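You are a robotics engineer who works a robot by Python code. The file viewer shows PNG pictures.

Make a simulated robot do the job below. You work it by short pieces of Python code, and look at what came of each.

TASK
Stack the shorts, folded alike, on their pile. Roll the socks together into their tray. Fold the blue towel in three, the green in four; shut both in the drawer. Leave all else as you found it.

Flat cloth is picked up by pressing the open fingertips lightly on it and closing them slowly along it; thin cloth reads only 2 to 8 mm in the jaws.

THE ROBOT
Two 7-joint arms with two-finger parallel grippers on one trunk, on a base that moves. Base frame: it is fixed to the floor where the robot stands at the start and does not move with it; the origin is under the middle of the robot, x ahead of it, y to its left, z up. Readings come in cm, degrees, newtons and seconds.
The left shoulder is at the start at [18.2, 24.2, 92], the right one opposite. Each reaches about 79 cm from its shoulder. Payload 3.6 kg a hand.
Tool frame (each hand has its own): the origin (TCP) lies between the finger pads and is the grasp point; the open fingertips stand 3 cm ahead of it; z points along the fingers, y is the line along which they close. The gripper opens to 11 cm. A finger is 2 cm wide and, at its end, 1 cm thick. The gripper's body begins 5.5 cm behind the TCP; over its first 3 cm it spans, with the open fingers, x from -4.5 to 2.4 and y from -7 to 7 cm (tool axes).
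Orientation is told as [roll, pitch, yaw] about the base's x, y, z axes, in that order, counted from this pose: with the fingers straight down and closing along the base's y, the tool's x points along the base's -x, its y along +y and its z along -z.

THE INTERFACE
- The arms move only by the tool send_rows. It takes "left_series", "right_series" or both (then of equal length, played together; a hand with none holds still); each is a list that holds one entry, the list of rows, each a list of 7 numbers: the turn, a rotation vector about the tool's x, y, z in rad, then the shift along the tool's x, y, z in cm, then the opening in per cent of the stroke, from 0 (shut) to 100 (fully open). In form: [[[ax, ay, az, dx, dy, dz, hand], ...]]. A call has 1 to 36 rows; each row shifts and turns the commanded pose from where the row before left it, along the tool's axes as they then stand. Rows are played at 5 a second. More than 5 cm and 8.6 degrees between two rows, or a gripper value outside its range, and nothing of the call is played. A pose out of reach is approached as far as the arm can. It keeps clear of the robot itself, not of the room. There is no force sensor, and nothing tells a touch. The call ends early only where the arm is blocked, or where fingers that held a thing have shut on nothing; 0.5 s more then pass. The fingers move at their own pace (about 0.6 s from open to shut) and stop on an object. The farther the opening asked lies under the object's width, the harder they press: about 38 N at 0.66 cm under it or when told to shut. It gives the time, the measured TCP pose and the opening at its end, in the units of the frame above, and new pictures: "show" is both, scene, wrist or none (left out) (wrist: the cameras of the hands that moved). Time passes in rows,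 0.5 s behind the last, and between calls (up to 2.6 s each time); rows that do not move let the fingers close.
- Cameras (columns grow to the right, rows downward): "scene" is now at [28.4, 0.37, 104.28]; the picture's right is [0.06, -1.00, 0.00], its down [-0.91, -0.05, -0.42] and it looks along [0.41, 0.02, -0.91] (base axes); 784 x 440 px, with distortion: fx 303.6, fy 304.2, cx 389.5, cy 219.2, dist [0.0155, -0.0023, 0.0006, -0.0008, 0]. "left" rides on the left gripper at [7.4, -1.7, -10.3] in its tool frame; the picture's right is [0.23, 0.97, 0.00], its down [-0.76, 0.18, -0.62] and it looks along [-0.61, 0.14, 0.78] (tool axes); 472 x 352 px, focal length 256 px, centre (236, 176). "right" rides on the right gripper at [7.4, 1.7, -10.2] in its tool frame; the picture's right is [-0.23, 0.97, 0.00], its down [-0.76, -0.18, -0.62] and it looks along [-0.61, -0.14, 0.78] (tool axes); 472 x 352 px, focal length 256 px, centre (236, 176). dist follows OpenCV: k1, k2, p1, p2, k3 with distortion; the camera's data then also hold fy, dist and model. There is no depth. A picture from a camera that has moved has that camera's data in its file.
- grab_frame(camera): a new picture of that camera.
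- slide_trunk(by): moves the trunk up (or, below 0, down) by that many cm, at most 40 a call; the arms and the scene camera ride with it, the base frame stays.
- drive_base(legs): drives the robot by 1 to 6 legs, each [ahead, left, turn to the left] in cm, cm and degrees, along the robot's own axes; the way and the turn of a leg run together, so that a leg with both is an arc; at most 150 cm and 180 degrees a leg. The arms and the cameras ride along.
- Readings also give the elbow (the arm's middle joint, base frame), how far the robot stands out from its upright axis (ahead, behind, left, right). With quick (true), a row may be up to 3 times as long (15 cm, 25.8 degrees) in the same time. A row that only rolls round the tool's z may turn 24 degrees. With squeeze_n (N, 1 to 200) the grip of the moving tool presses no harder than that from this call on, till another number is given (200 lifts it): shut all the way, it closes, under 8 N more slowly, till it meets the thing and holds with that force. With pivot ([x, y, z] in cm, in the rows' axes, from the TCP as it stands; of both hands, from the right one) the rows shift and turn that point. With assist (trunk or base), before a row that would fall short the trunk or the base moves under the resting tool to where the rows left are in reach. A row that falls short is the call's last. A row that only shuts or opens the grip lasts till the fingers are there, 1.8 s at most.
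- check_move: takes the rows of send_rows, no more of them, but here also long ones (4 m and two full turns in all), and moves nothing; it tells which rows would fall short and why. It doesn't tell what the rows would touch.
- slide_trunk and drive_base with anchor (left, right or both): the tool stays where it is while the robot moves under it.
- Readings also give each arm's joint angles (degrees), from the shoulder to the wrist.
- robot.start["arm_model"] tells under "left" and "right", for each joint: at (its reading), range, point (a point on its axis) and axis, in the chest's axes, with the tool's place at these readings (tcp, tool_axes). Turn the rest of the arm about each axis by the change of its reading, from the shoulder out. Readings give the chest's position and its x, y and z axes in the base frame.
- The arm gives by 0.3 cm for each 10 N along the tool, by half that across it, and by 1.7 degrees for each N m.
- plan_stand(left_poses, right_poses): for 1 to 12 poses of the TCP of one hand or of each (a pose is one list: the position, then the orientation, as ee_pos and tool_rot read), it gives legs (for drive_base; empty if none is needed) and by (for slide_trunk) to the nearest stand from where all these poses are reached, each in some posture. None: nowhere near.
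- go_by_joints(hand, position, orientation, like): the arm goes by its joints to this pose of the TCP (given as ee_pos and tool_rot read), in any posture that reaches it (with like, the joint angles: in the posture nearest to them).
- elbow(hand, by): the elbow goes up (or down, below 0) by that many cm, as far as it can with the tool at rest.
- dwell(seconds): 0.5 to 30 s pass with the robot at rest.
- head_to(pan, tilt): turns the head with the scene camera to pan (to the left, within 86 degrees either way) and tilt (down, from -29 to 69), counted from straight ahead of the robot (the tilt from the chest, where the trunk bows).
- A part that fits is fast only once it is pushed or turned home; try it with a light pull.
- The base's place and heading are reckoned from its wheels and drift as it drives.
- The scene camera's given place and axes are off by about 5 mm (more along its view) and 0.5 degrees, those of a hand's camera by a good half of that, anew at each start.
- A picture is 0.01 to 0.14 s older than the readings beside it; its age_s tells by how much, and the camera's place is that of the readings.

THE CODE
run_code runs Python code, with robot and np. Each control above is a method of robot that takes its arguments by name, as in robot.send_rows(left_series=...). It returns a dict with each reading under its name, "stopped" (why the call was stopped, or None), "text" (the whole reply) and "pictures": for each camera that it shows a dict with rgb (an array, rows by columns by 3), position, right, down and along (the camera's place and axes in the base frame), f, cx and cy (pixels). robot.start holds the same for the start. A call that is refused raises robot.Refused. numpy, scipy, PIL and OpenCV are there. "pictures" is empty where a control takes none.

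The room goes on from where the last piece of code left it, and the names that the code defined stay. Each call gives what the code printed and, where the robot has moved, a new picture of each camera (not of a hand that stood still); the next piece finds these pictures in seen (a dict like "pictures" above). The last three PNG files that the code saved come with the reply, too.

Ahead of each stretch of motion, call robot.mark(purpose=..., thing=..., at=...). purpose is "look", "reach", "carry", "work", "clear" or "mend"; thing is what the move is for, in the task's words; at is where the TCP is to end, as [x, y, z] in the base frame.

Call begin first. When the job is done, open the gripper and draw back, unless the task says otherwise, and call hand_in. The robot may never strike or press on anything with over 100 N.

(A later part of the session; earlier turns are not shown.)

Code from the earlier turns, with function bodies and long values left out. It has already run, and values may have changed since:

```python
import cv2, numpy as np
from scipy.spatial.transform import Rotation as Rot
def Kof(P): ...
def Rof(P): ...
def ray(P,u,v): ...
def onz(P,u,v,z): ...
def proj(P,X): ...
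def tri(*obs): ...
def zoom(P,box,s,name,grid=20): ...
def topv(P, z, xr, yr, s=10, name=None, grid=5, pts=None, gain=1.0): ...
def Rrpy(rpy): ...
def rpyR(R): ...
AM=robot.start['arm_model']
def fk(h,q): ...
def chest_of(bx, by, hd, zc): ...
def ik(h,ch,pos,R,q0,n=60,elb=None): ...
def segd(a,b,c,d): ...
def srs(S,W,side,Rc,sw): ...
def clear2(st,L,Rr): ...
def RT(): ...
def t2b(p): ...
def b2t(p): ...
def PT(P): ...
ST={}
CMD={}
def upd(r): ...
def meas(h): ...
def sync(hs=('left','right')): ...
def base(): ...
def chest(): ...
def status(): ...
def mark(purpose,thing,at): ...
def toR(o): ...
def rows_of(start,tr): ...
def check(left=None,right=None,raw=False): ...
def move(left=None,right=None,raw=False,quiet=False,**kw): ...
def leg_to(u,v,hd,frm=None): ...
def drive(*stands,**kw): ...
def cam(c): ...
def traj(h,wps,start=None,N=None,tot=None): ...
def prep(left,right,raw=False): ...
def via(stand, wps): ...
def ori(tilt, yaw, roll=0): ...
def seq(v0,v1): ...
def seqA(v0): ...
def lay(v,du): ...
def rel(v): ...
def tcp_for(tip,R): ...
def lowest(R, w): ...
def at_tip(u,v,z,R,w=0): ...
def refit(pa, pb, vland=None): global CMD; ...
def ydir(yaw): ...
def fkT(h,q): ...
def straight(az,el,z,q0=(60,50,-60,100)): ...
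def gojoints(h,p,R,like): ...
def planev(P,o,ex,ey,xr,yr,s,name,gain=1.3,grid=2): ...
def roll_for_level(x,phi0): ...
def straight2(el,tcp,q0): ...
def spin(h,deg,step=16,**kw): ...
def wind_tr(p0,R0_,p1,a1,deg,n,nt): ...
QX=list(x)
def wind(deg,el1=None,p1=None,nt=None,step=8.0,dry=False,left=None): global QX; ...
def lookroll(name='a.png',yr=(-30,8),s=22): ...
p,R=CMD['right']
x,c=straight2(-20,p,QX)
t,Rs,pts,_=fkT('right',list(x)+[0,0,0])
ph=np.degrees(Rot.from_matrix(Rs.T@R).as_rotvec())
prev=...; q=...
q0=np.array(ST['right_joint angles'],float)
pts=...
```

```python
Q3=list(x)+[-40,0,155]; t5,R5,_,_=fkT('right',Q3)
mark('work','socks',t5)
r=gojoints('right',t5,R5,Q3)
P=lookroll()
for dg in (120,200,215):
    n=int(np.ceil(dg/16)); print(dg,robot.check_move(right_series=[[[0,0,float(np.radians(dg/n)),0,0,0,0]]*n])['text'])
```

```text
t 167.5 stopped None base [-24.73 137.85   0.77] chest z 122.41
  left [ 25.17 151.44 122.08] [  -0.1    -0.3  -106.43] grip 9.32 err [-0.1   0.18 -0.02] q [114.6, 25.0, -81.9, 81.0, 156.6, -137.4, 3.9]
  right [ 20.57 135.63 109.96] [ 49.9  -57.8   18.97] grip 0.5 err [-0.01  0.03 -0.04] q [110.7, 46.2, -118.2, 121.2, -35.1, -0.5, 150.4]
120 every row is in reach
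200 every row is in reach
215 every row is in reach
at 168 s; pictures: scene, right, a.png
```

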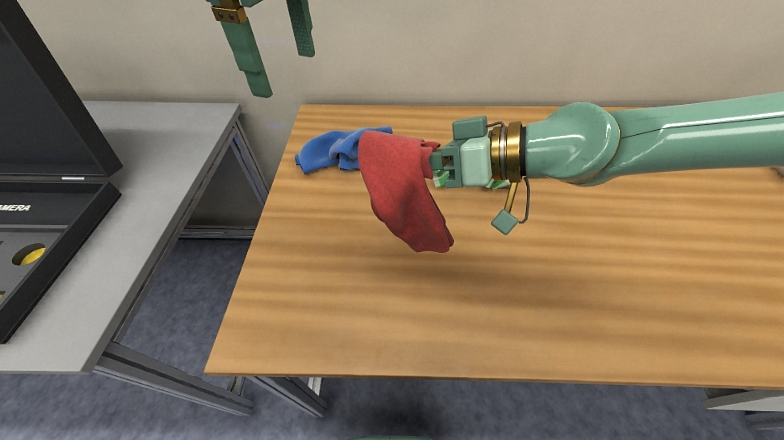

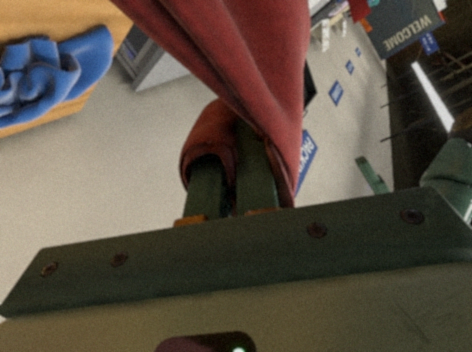

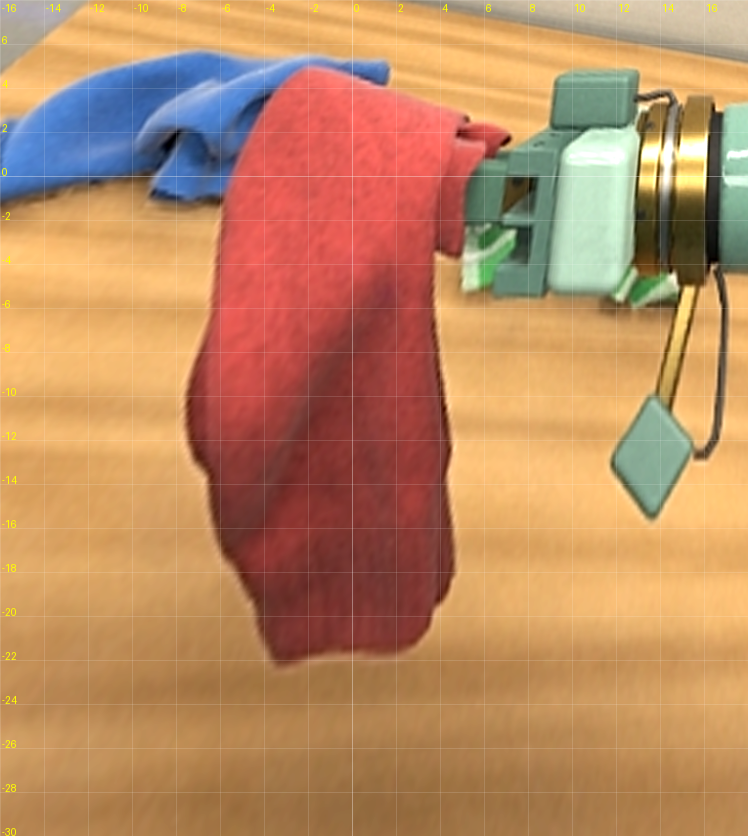

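```python
QX=list(x)
wind(120)
P=lookroll(); zoom(P,(300,70,500,260),5,'b.png')
```

```text
every row is in reach
t 171.6 stopped None base [-24.73 137.85   0.77] chest z 122.41
  left [ 25.18 151.41 122.08] [  -0.1    -0.3  -106.53] grip 9.32 err [-0.09  0.15 -0.02] q [114.6, 25.0, -81.9, 81.0, 156.6, -137.4, 3.8]
  right [ 20.57 135.65 110.03] [ 56.8   51.2  -43.53] grip 0.5 err [-0.01  0.04  0.03] q [109.8, 46.6, -116.9, 121.2, 61.1, -0.9, 174.4]
at 172 s; pictures: scene, right, a.png, b.png
```

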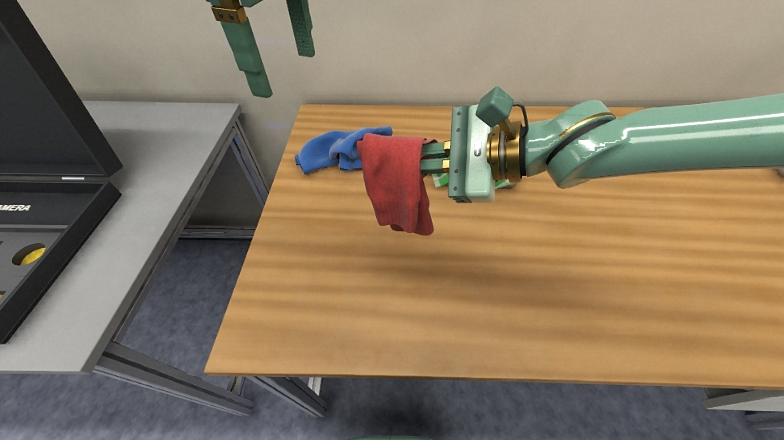

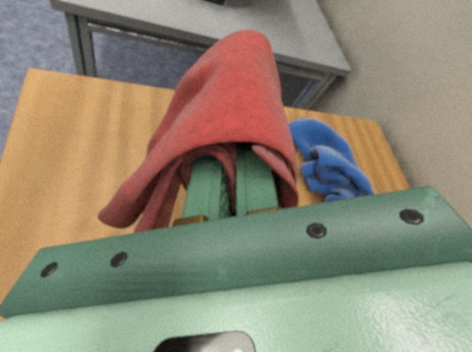

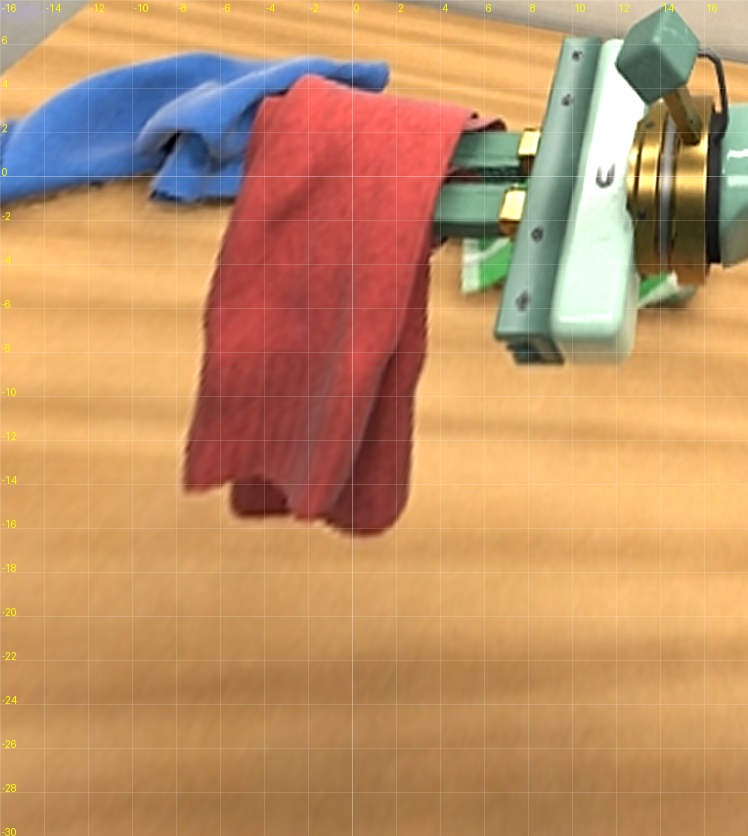

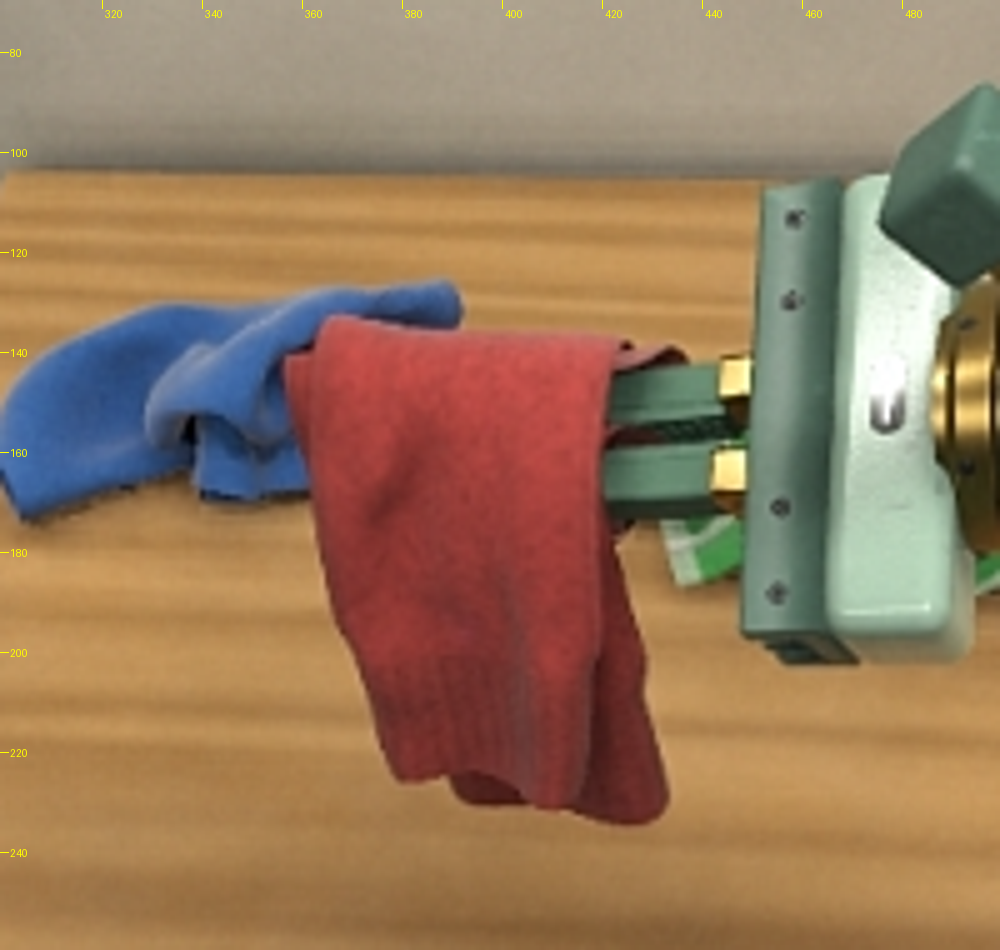

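```python
p,R=CMD['right']
for dg in (128,124,120,115,110):
    x2,c=straight2(2,p,QX); a1=fkT('right',list(x2)+[0,0,0])[1][:,2]
    import io,contextlib
    buf=io.StringIO()
    with contextlib.redirect_stdout(buf): wind(dg,el1=2,step=7.8,dry=True)
    print(dg,buf.getvalue()[-120:])
    if 'every row' in buf.getvalue(): break
wind(dg,el1=2,step=7.8)
P=lookroll(yr=(-16,8),s=30); zoom(P,(300,70,500,260),5,'b.png')
```

```text
128 right rows 18 max step 0.0 max turn 7.2
every row is in reach

right rows 18 max step 0.0 max turn 7.2
every row is in reach
t 177.1 stopped None base [-24.73 137.85   0.77] chest z 122.44
  left [ 25.16 151.41 122.09] [  -0.1    -0.3  -106.53] grip 9.32 err [-0.11  0.15 -0.01] q [114.6, 25.0, -81.9, 81.0, 156.5, -137.4, 3.8]
  right [ 20.37 135.74 109.95] [-92.1   -3.   157.87] grip 0.5 err [-0.21  0.13 -0.05] q [59.4, 49.4, -72.3, 121.7, 161.9, 1.7, 174.2]
at 177 s; pictures: scene, right, a.png, b.png
```

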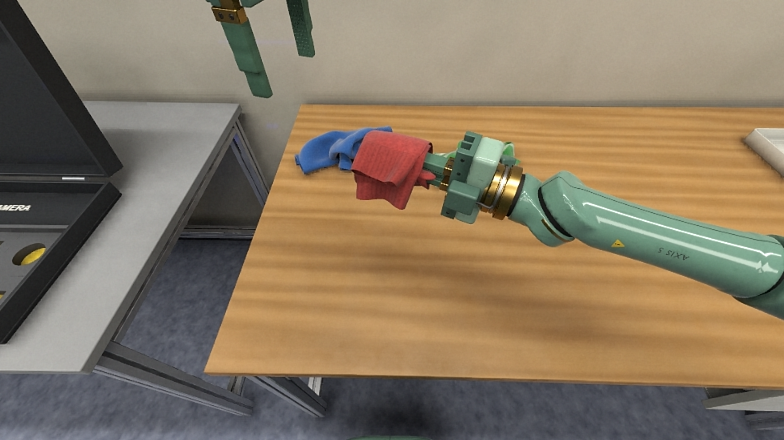

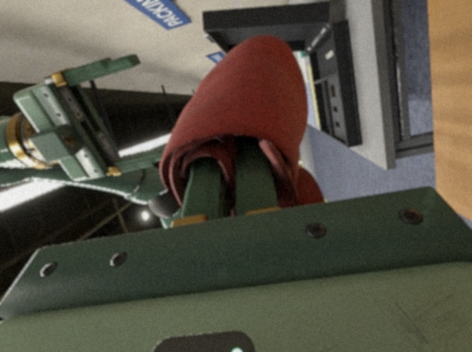

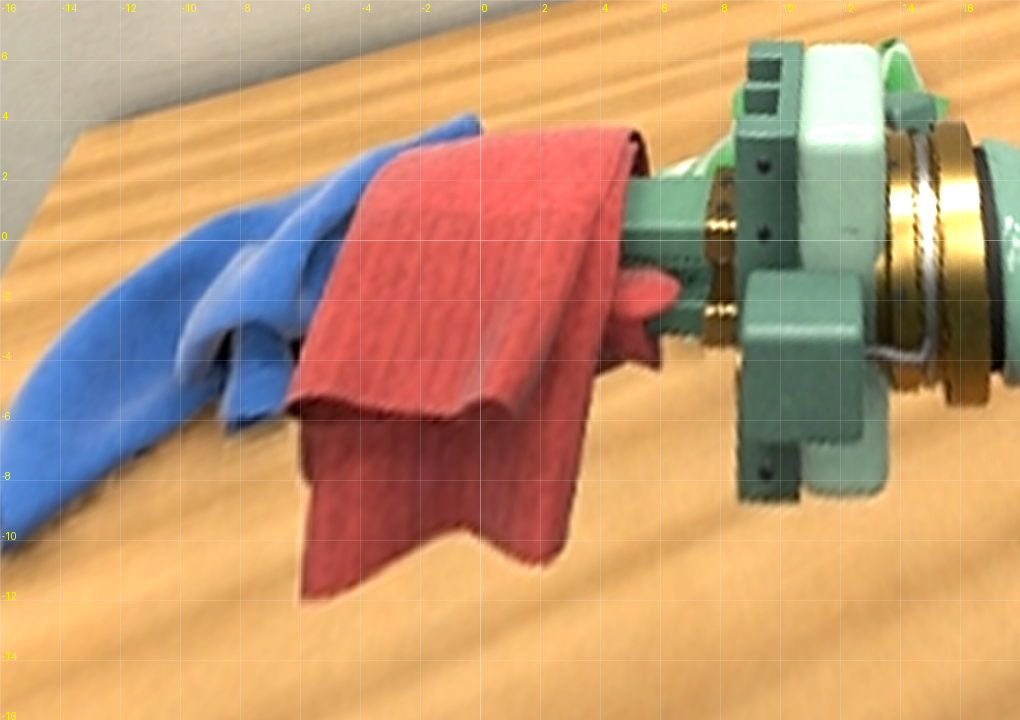

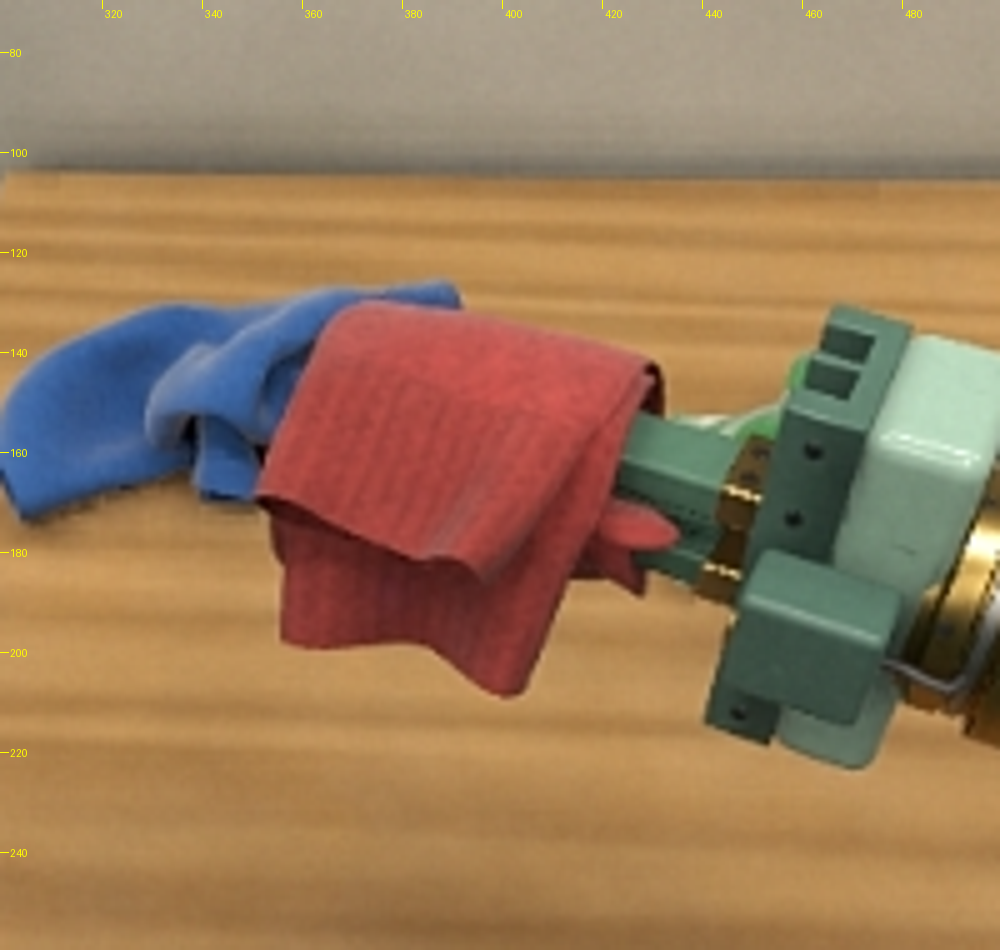

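```python
p,R=meas('right'); a=R[:,2]; tip=p+3*a; az=np.degrees(np.arctan2(a[1],a[0])); ah=np.array([a[0],a[1],0])/np.linalg.norm(a[:2]); print(az,tip)
far=np.array([ah[1],-ah[0],0])
Rg=Rot.from_rotvec(ah*np.radians(12)).as_matrix()@Rrpy([0,0,az-180]); print(Rg[:,2])
g=tip+1.8*a-0.3*far+[0,0,-0.2]
W=[(5,g-9*Rg[:,2]+1.5*a,Rg,100),(5,g)]
r=check(left=W)
if 'every row' in r['text']:
    mark('reach','socks',g); move(left=W)
    P=cam('scene'); zoom(P,(300,70,500,260),5,'b.png')
```

```text
67.75637390286583 [ 21.51 138.51 110.06]
[-0.19  0.08 -0.98]
left rows 10 max step 2.97 max turn 2.7
left hand would fall short: row 5 (row 5: joint 5 at its end (1 is at the shoulder); short by 1.2 cm and 3.0 degrees; another posture of the arm reaches the last pose; with assist the robot looks for a place from which the rows are in reach)
at 178 s; pictures: scene
```

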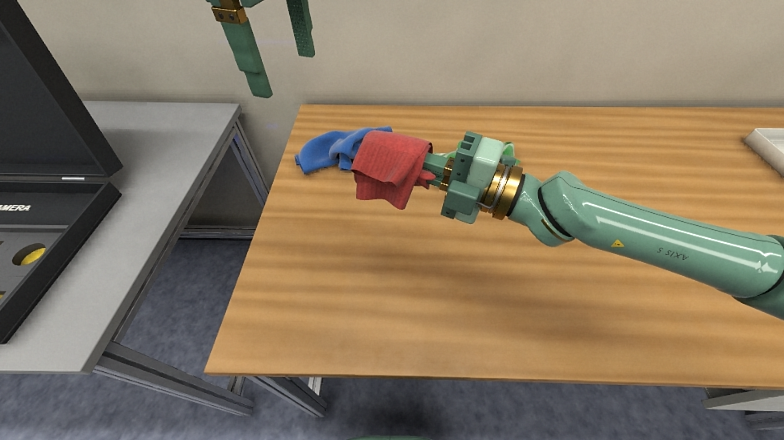

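```python
Rg=Rot.from_rotvec(ah*np.radians(10)).as_matrix()@Rrpy([0,0,az-180]); Rg0=Rot.from_rotvec(ah*np.radians(3)).as_matrix()@Rrpy([0,0,az-180])
W=[(5,g+8*a+[0,0,3],Rg0,100),(5,g,Rg)]
r=check(left=W)
if 'every row' in r['text']:
    mark('reach','socks',g); move(left=W)
    P=cam('scene'); zoom(P,(300,70,500,260),5,'b.png')
```

```text
left rows 10 max step 2.3 max turn 1.4
every row is in reach
t 179.9 stopped None base [-24.73 137.85   0.77] chest z 122.35
  left [ 21.84 140.32 109.98] [ -10.     -0.2  -112.33] grip 11.02 err [-0.07  0.03  0.05] q [101.4, 9.2, -84.4, 78.6, 148.3, -130.6, 5.2]
  right [ 20.44 135.66 109.86] [-92.1   -2.9  157.87] grip 0.5 err [-0.15  0.06 -0.14] q [59.6, 49.4, -72.4, 121.7, 161.9, 1.7, 174.2]
at 180 s; pictures: scene, left, b.png
```

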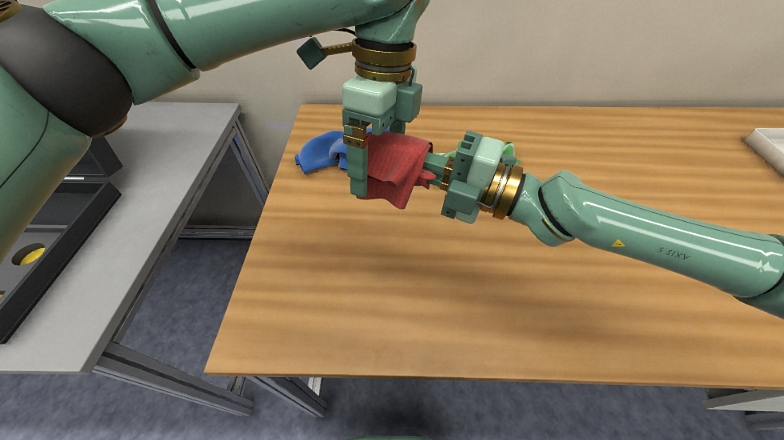

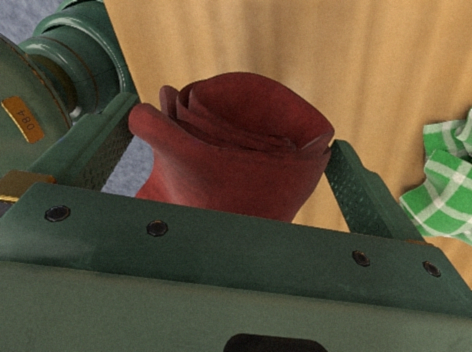

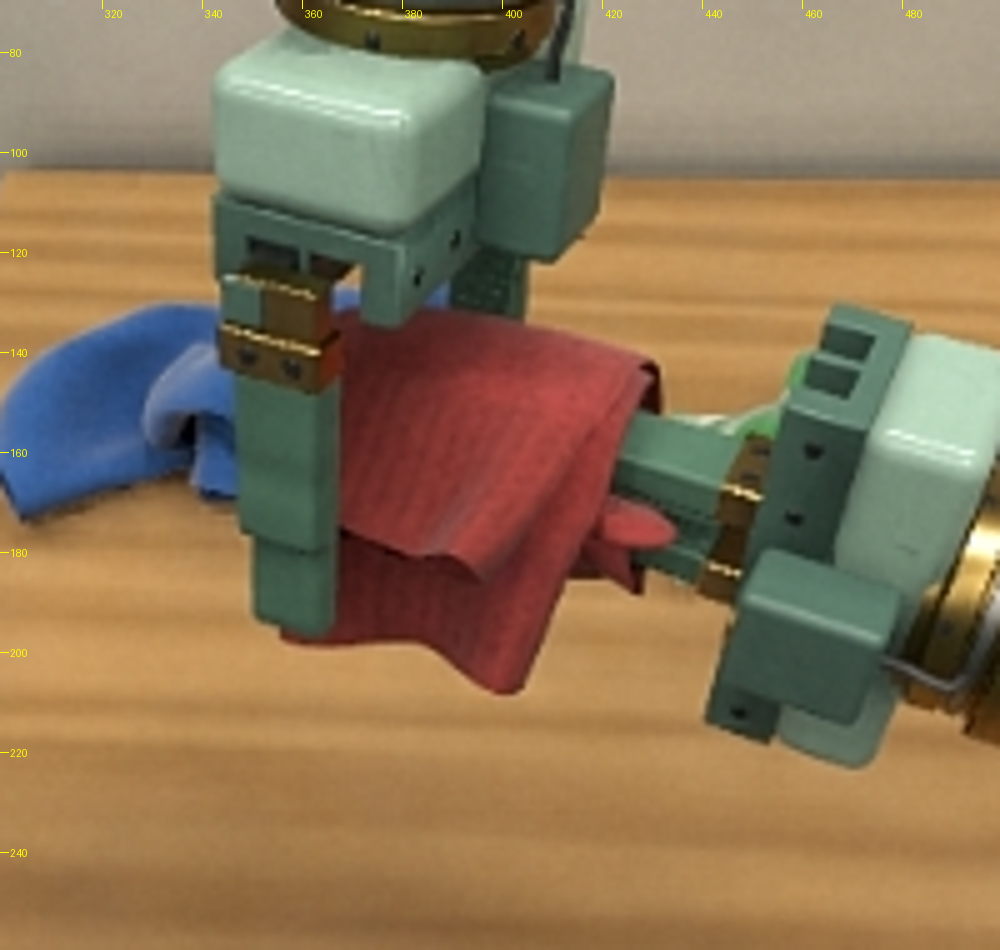

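```python
g2=g+1.1*Rg[:,2]-0.25*a
move(left=[(2,g2,None,85),(6,g2+0.01,None,0),(2,None)])
P=cam('scene'); zoom(P,(300,70,500,260),5,'a.png')
```

```text
t 184.8 stopped None base [-24.73 137.85   0.77] chest z 122.35
  left [ 21.79 140.5  108.85] [ -10.2     0.   -111.93] grip 1.62 err [0.15 0.36 0.01] q [100.2, 9.5, -84.7, 79.3, 146.8, -129.7, 5.1]
  right [ 20.22 135.53 109.86] [-92.3   -2.5  158.57] grip 0.5 err [-0.36 -0.08 -0.14] q [59.0, 49.8, -71.8, 121.7, 162.0, 0.2, 174.4]
at 185 s; pictures: scene, left, a.png
```

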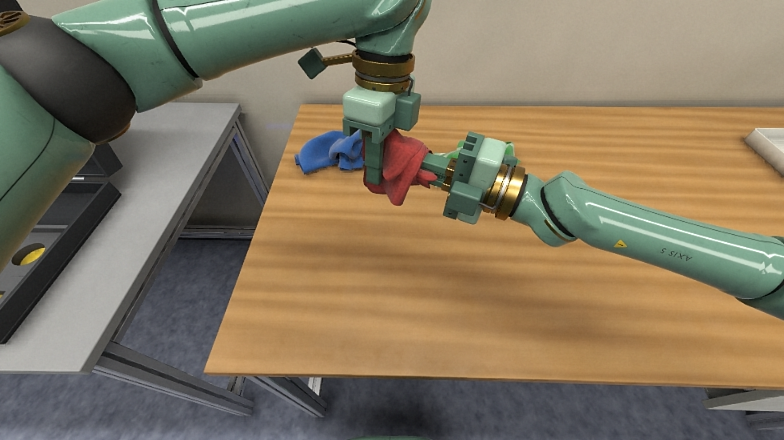

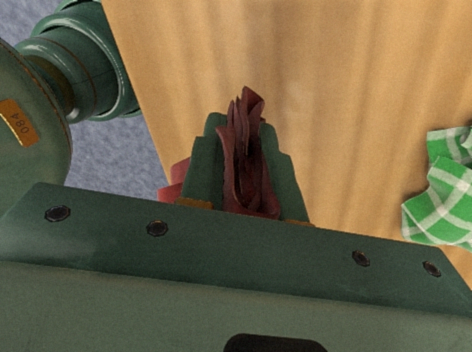

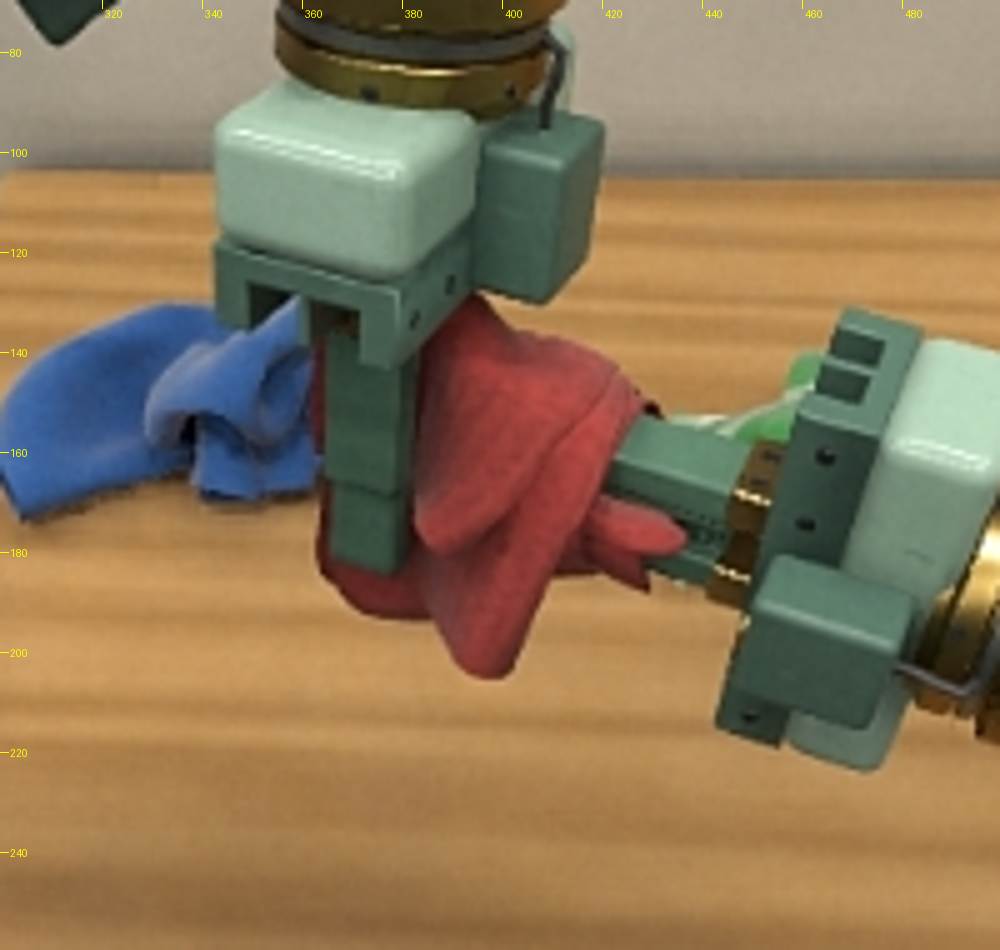

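```python
mark('carry','socks',g2+9*a)
move(left=[(2,g2+0.4*a),(2,g2+0.7*a),(8,g2+9*a)],right=[(2,None,None,12),(10,None)])
P=cam('scene'); zoom(P,(280,70,480,260),5,'a.png')
```

```text
t 187.8 stopped None base [-24.73 137.85   0.77] chest z 122.35
  left [ 24.97 148.57 109.14] [  -9.9     0.   -112.33] grip 1.33 err [-0.08  0.11 -0.02] q [99.9, 19.8, -84.1, 79.9, 147.0, -133.1, -2.7]
  right [ 20.41 135.67 109.86] [-92.1   -3.   158.07] grip 1.33 err [-0.18  0.07 -0.14] q [59.7, 49.5, -72.5, 121.7, 162.0, 1.4, 174.4]
at 188 s; pictures: scene, right, left, a.png
```

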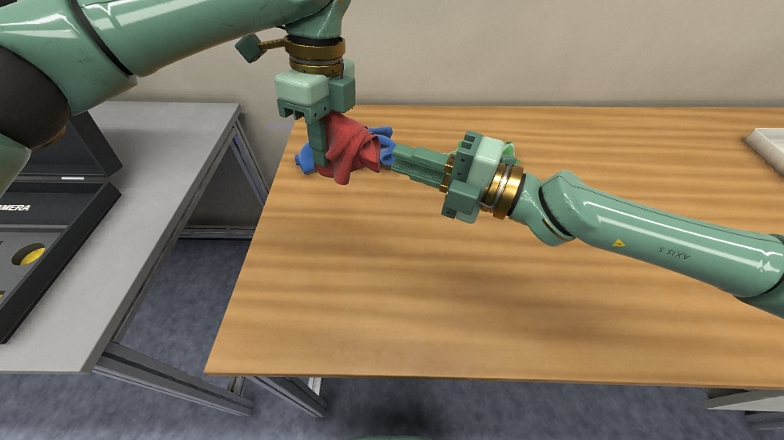

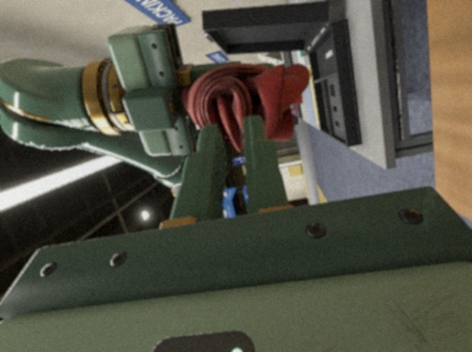

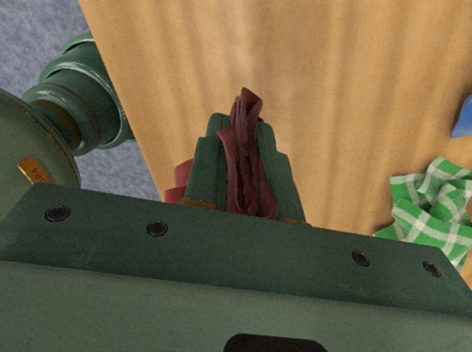

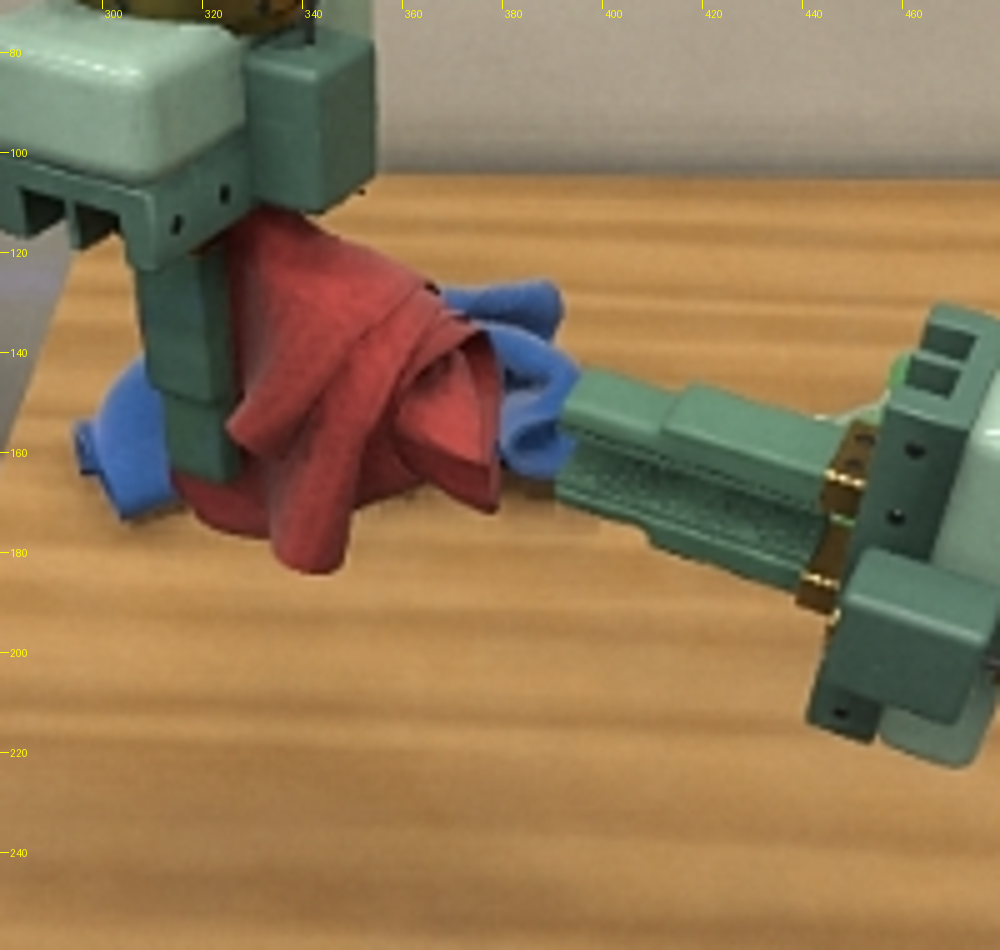

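```python
b=base(); pr=np.array([b[0]+42,b[1]-26,104]); Rr_=ori(15,0)
q,ep,er,pts=ik('right',chest(),pr,Rr_,[90,40,-90,105,110,-100,90],n=200); print(q,ep,er,pts[3]); QR=q
for st in [(-22,10,0),(-21,4,0),(-23,14,0)]:
    print(st); check(left=via(st,[(10,[51,27,100],ori(40,-90)),(5,[54,27,86.4],ori(48,-90)),(3,[55,32,88]),(3,[50,33,98])]))
```

```text
[  96.07   65.33  -88.83  129.94  108.16 -101.93   97.99] 0.006112989653974898 0.013792082261736838 [ -2.15  86.81 122.01]
(-22, 10, 0)
left rows 23 max step 4.72 max turn 5.0
left hand would fall short: row 16, 17 (row 16: the arm is stretched; short by 0.9 cm and 1.0 degrees; another posture of the arm reaches the last pose; with assist the robot looks for a place from which the rows are in reach)
(-21, 4, 0)
left rows 23 max step 4.72 max turn 5.0
every row is in reach
(-23, 14, 0)
left rows 23 max step 4.72 max turn 5.0
left hand would fall short: row 15, 16 (row 15: the arm is stretched; short by 3.0 cm and 1.0 degrees; another posture of the arm reaches the last pose; with assist the robot looks for a place from which the rows are in reach)
at 188 s; pictures: scene
```

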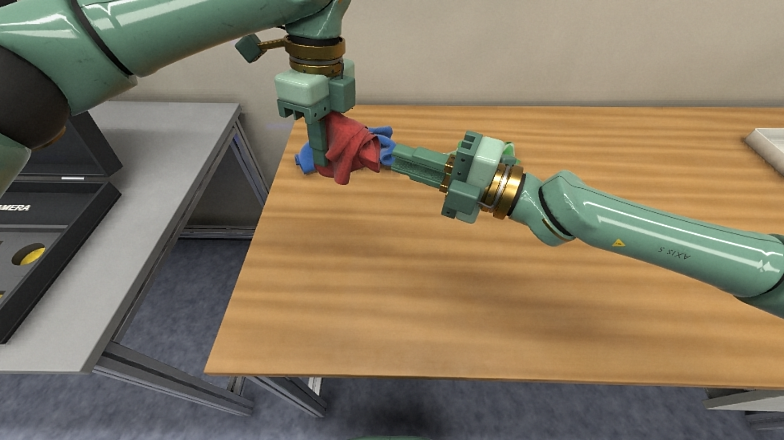

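```python
sT=(-21,44,-45)
r=check(left=via(sT,[(10,[51,27,100],ori(40,-90)),(5,[54,27,86.4],ori(48,-90)),(3,[55,32,88]),(3,[50,33,98])]))
q0=np.array(ST['right_joint angles'],float)
for s_ in np.linspace(0,1,6):
    t,Rn,pts,_=fkT('right',q0+(QR-q0)*s_); print('  ',t,Rn[:,2])
```

```text
left rows 22 max step 4.84 max turn 7.9
every row is in reach
   [ 20.33 135.68 109.89] [0.38 0.93 0.04]
   [ 15.06 135.83 111.15] [ 0.08  1.   -0.04]
   [ 11.14 133.53 108.72] [-0.13  0.94 -0.31]
   [ 10.37 128.39 104.88] [-0.16  0.74 -0.66]
   [ 12.9  120.8  102.54] [-0.01  0.4  -0.91]
   [ 17.26 111.85 104.  ] [ 0.26 -0.   -0.97]
at 188 s; pictures: scene
```

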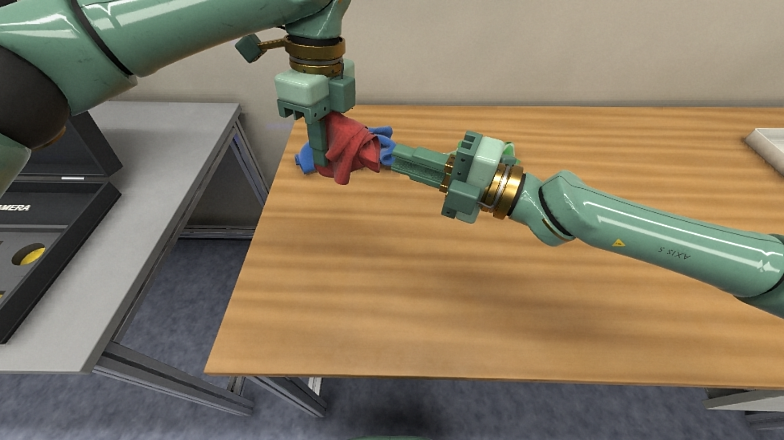

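```python
mark('clear','socks',pr)
r=gojoints('right',pr,Rr_,QR)
Pt=cam('scene'); zoom(Pt,(280,100,540,210),6,'b.png')
mark('carry','socks',[54,27,86.4])
r=upd(robot.head_to(pan=25,tilt=45))
r=drive((-26,118,-44),(-22,47,-44))
P8=PT(r['pictures']['scene']); topv(P8,82.3,(-5,82),(-5,90),11,'a.png',gain=1.1)
```

```text
t 190.3 stopped None base [-24.73 137.85   0.77] chest z 122.38
  left [ 24.97 148.57 109.13] [  -9.9     0.   -112.33] grip 1.33 err [-0.08  0.11 -0.03] q [99.8, 19.7, -84.1, 79.9, 146.9, -133.1, -2.8]
  right [ 17.21 111.8  104.  ] [  0.1  -15.    -0.03] grip 1.33 err [-0.06 -0.05 -0.  ] q [94.0, 65.6, -86.4, 130.1, 108.4, -103.0, 98.1]
t 200.7 stopped None base [-20.34  47.11 -43.63] chest z 122.38
  left [ 22.51  19.45 109.13] [  -9.9     0.1  -156.73] grip 1.33 err [0. 0. 0.] q [99.9, 19.7, -84.2, 79.9, 146.9, -133.0, -2.6]
  right [ -8.76  -1.26 103.98] [  0.2  -14.9  -44.73] grip 1.33 err [0. 0. 0.] q [94.0, 65.5, -86.4, 130.0, 108.5, -103.0, 98.3]
at 201 s; pictures: scene, right, left, b.png, a.png
```

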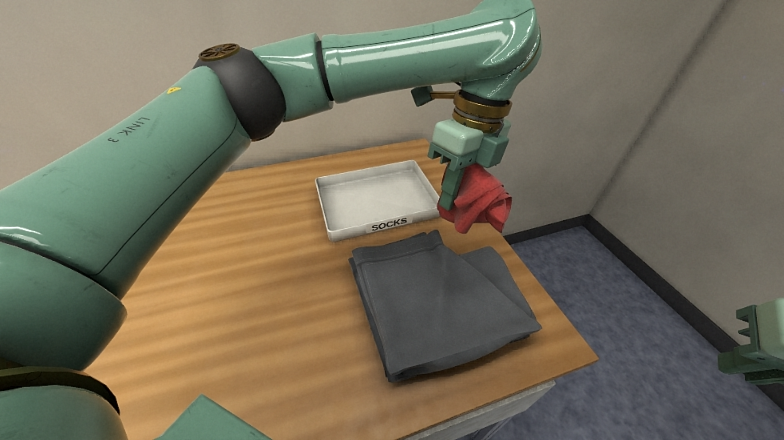

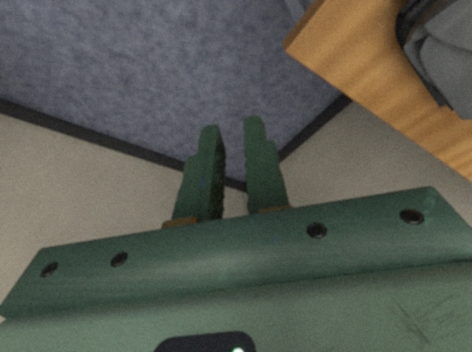

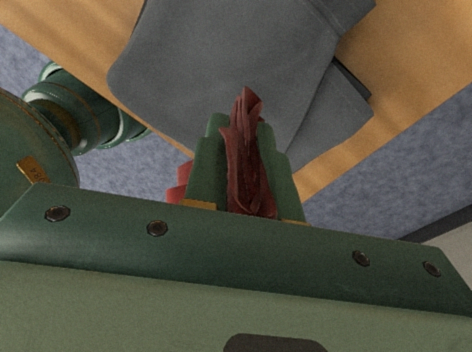

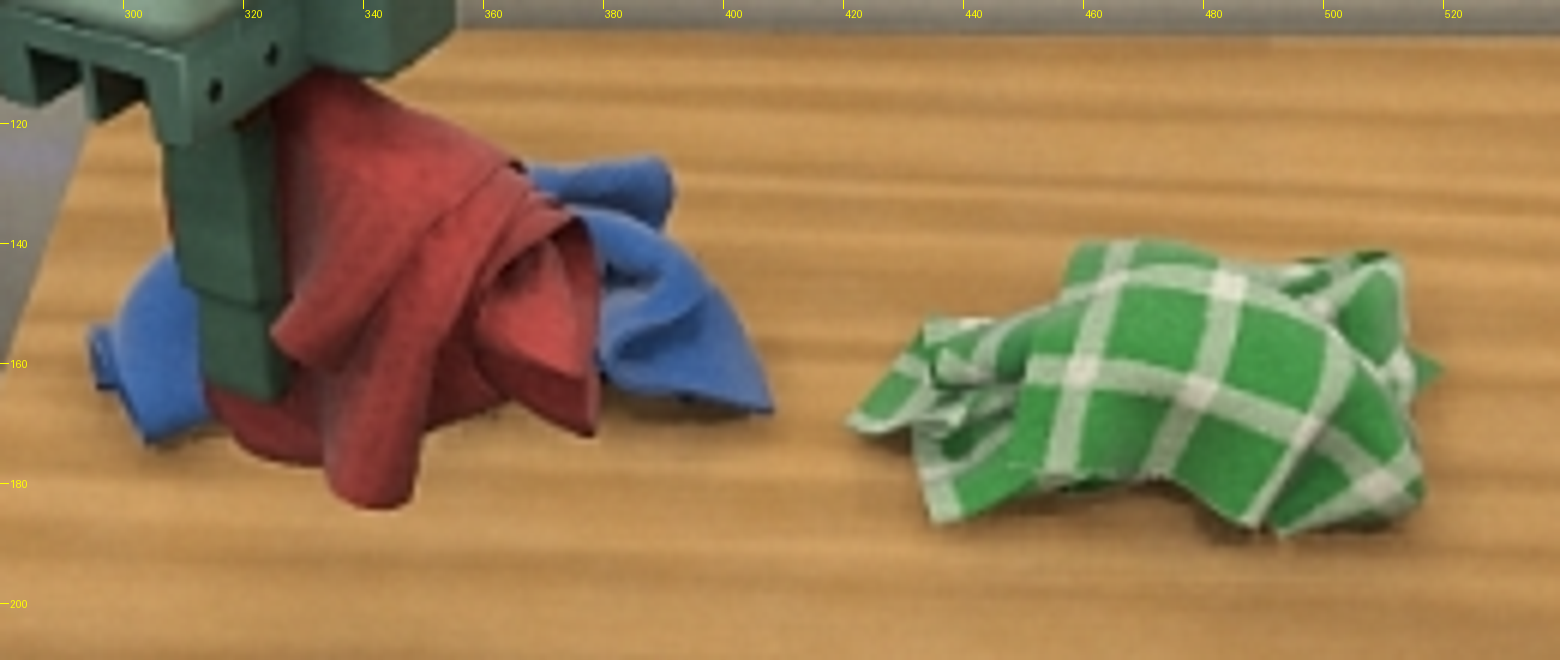

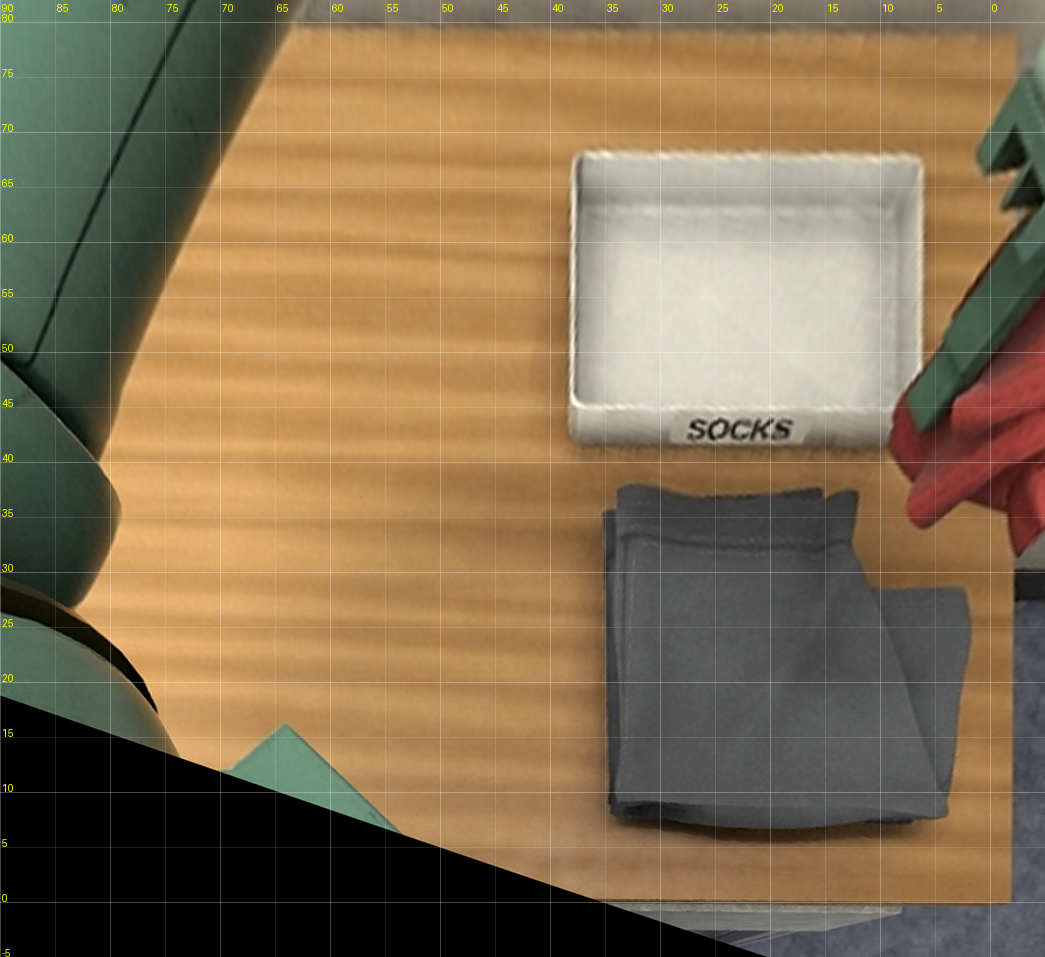

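```python
W=[(10,[50,26.5,101],ori(38,-92)),(3,[55.5,27.3,93],ori(47,-90)),(5,[54,27.5,86.8],ori(48,-90))]
r=check(left=W)
if 'every row' in r['text']:
    mark('carry','socks',[54,27.5,86.8]); move(left=W)
    P=cam('scene'); zoom(P,(280,120,480,270),6,'b.png')
```

```text
left rows 18 max step 3.85 max turn 7.9
every row is in reach
t 204.9 stopped None base [-20.34  47.12 -43.63] chest z 122.38
  left [53.96 27.51 86.81] [ 47.7    0.1  -90.13] grip 1.33 err [-0.04  0.01  0.01] q [71.7, 30.1, -87.5, 55.3, 45.9, -73.2, 23.2]
  right [ -8.74  -1.24 103.99] [  0.1  -14.9  -44.73] grip 1.33 err [0.02 0.02 0.01] q [94.0, 65.5, -86.4, 130.0, 108.5, -103.0, 98.3]
at 205 s; pictures: scene, left, b.png
```

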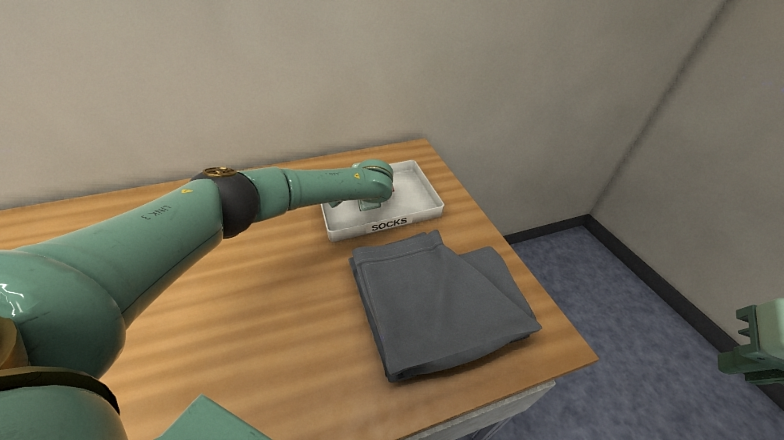

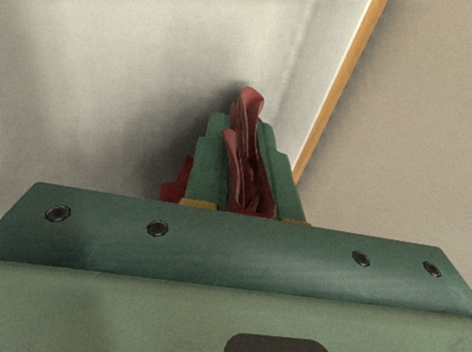

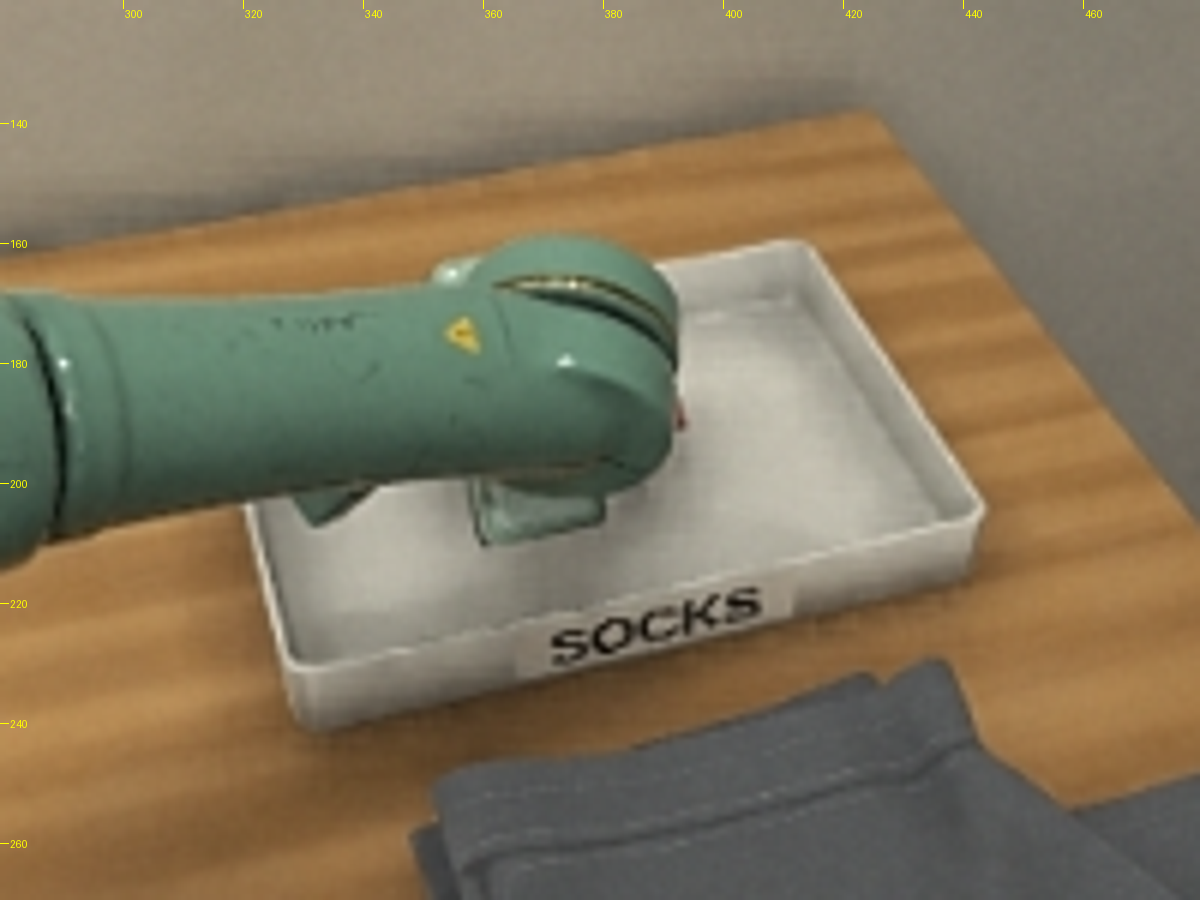

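```python
p,R=CMD['left']; p1=p+1.7*R[:,1]+[0,0,-0.4]
W=[(4,p1,None,50),(4,p1+[-0.3,5,0.2],None,55),(6,[44,40,99],ori(25,-90))]
r=check(left=W)
if 'every row' in r['text']:
    mark('clear','socks',[44,40,99]); move(left=W)
    P=cam('scene'); zoom(P,(300,130,460,250),8,'b.png')
```

```text
left rows 14 max step 4.16 max turn 3.8
every row is in reach
t 208.7 stopped None base [-20.34  47.12 -43.63] chest z 122.33
  left [44.02 40.1  98.99] [ 25.1    0.   -89.83] grip 5.94 err [ 0.02  0.1  -0.01] q [81.3, 63.7, -81.2, 105.4, 89.0, -102.7, 28.8]
  right [ -8.72  -1.24 103.98] [  0.1  -14.9  -44.73] grip 1.33 err [0.04 0.02 0.  ] q [94.1, 65.5, -86.4, 130.0, 108.6, -103.1, 98.3]
at 209 s; pictures: scene, left, b.png
```

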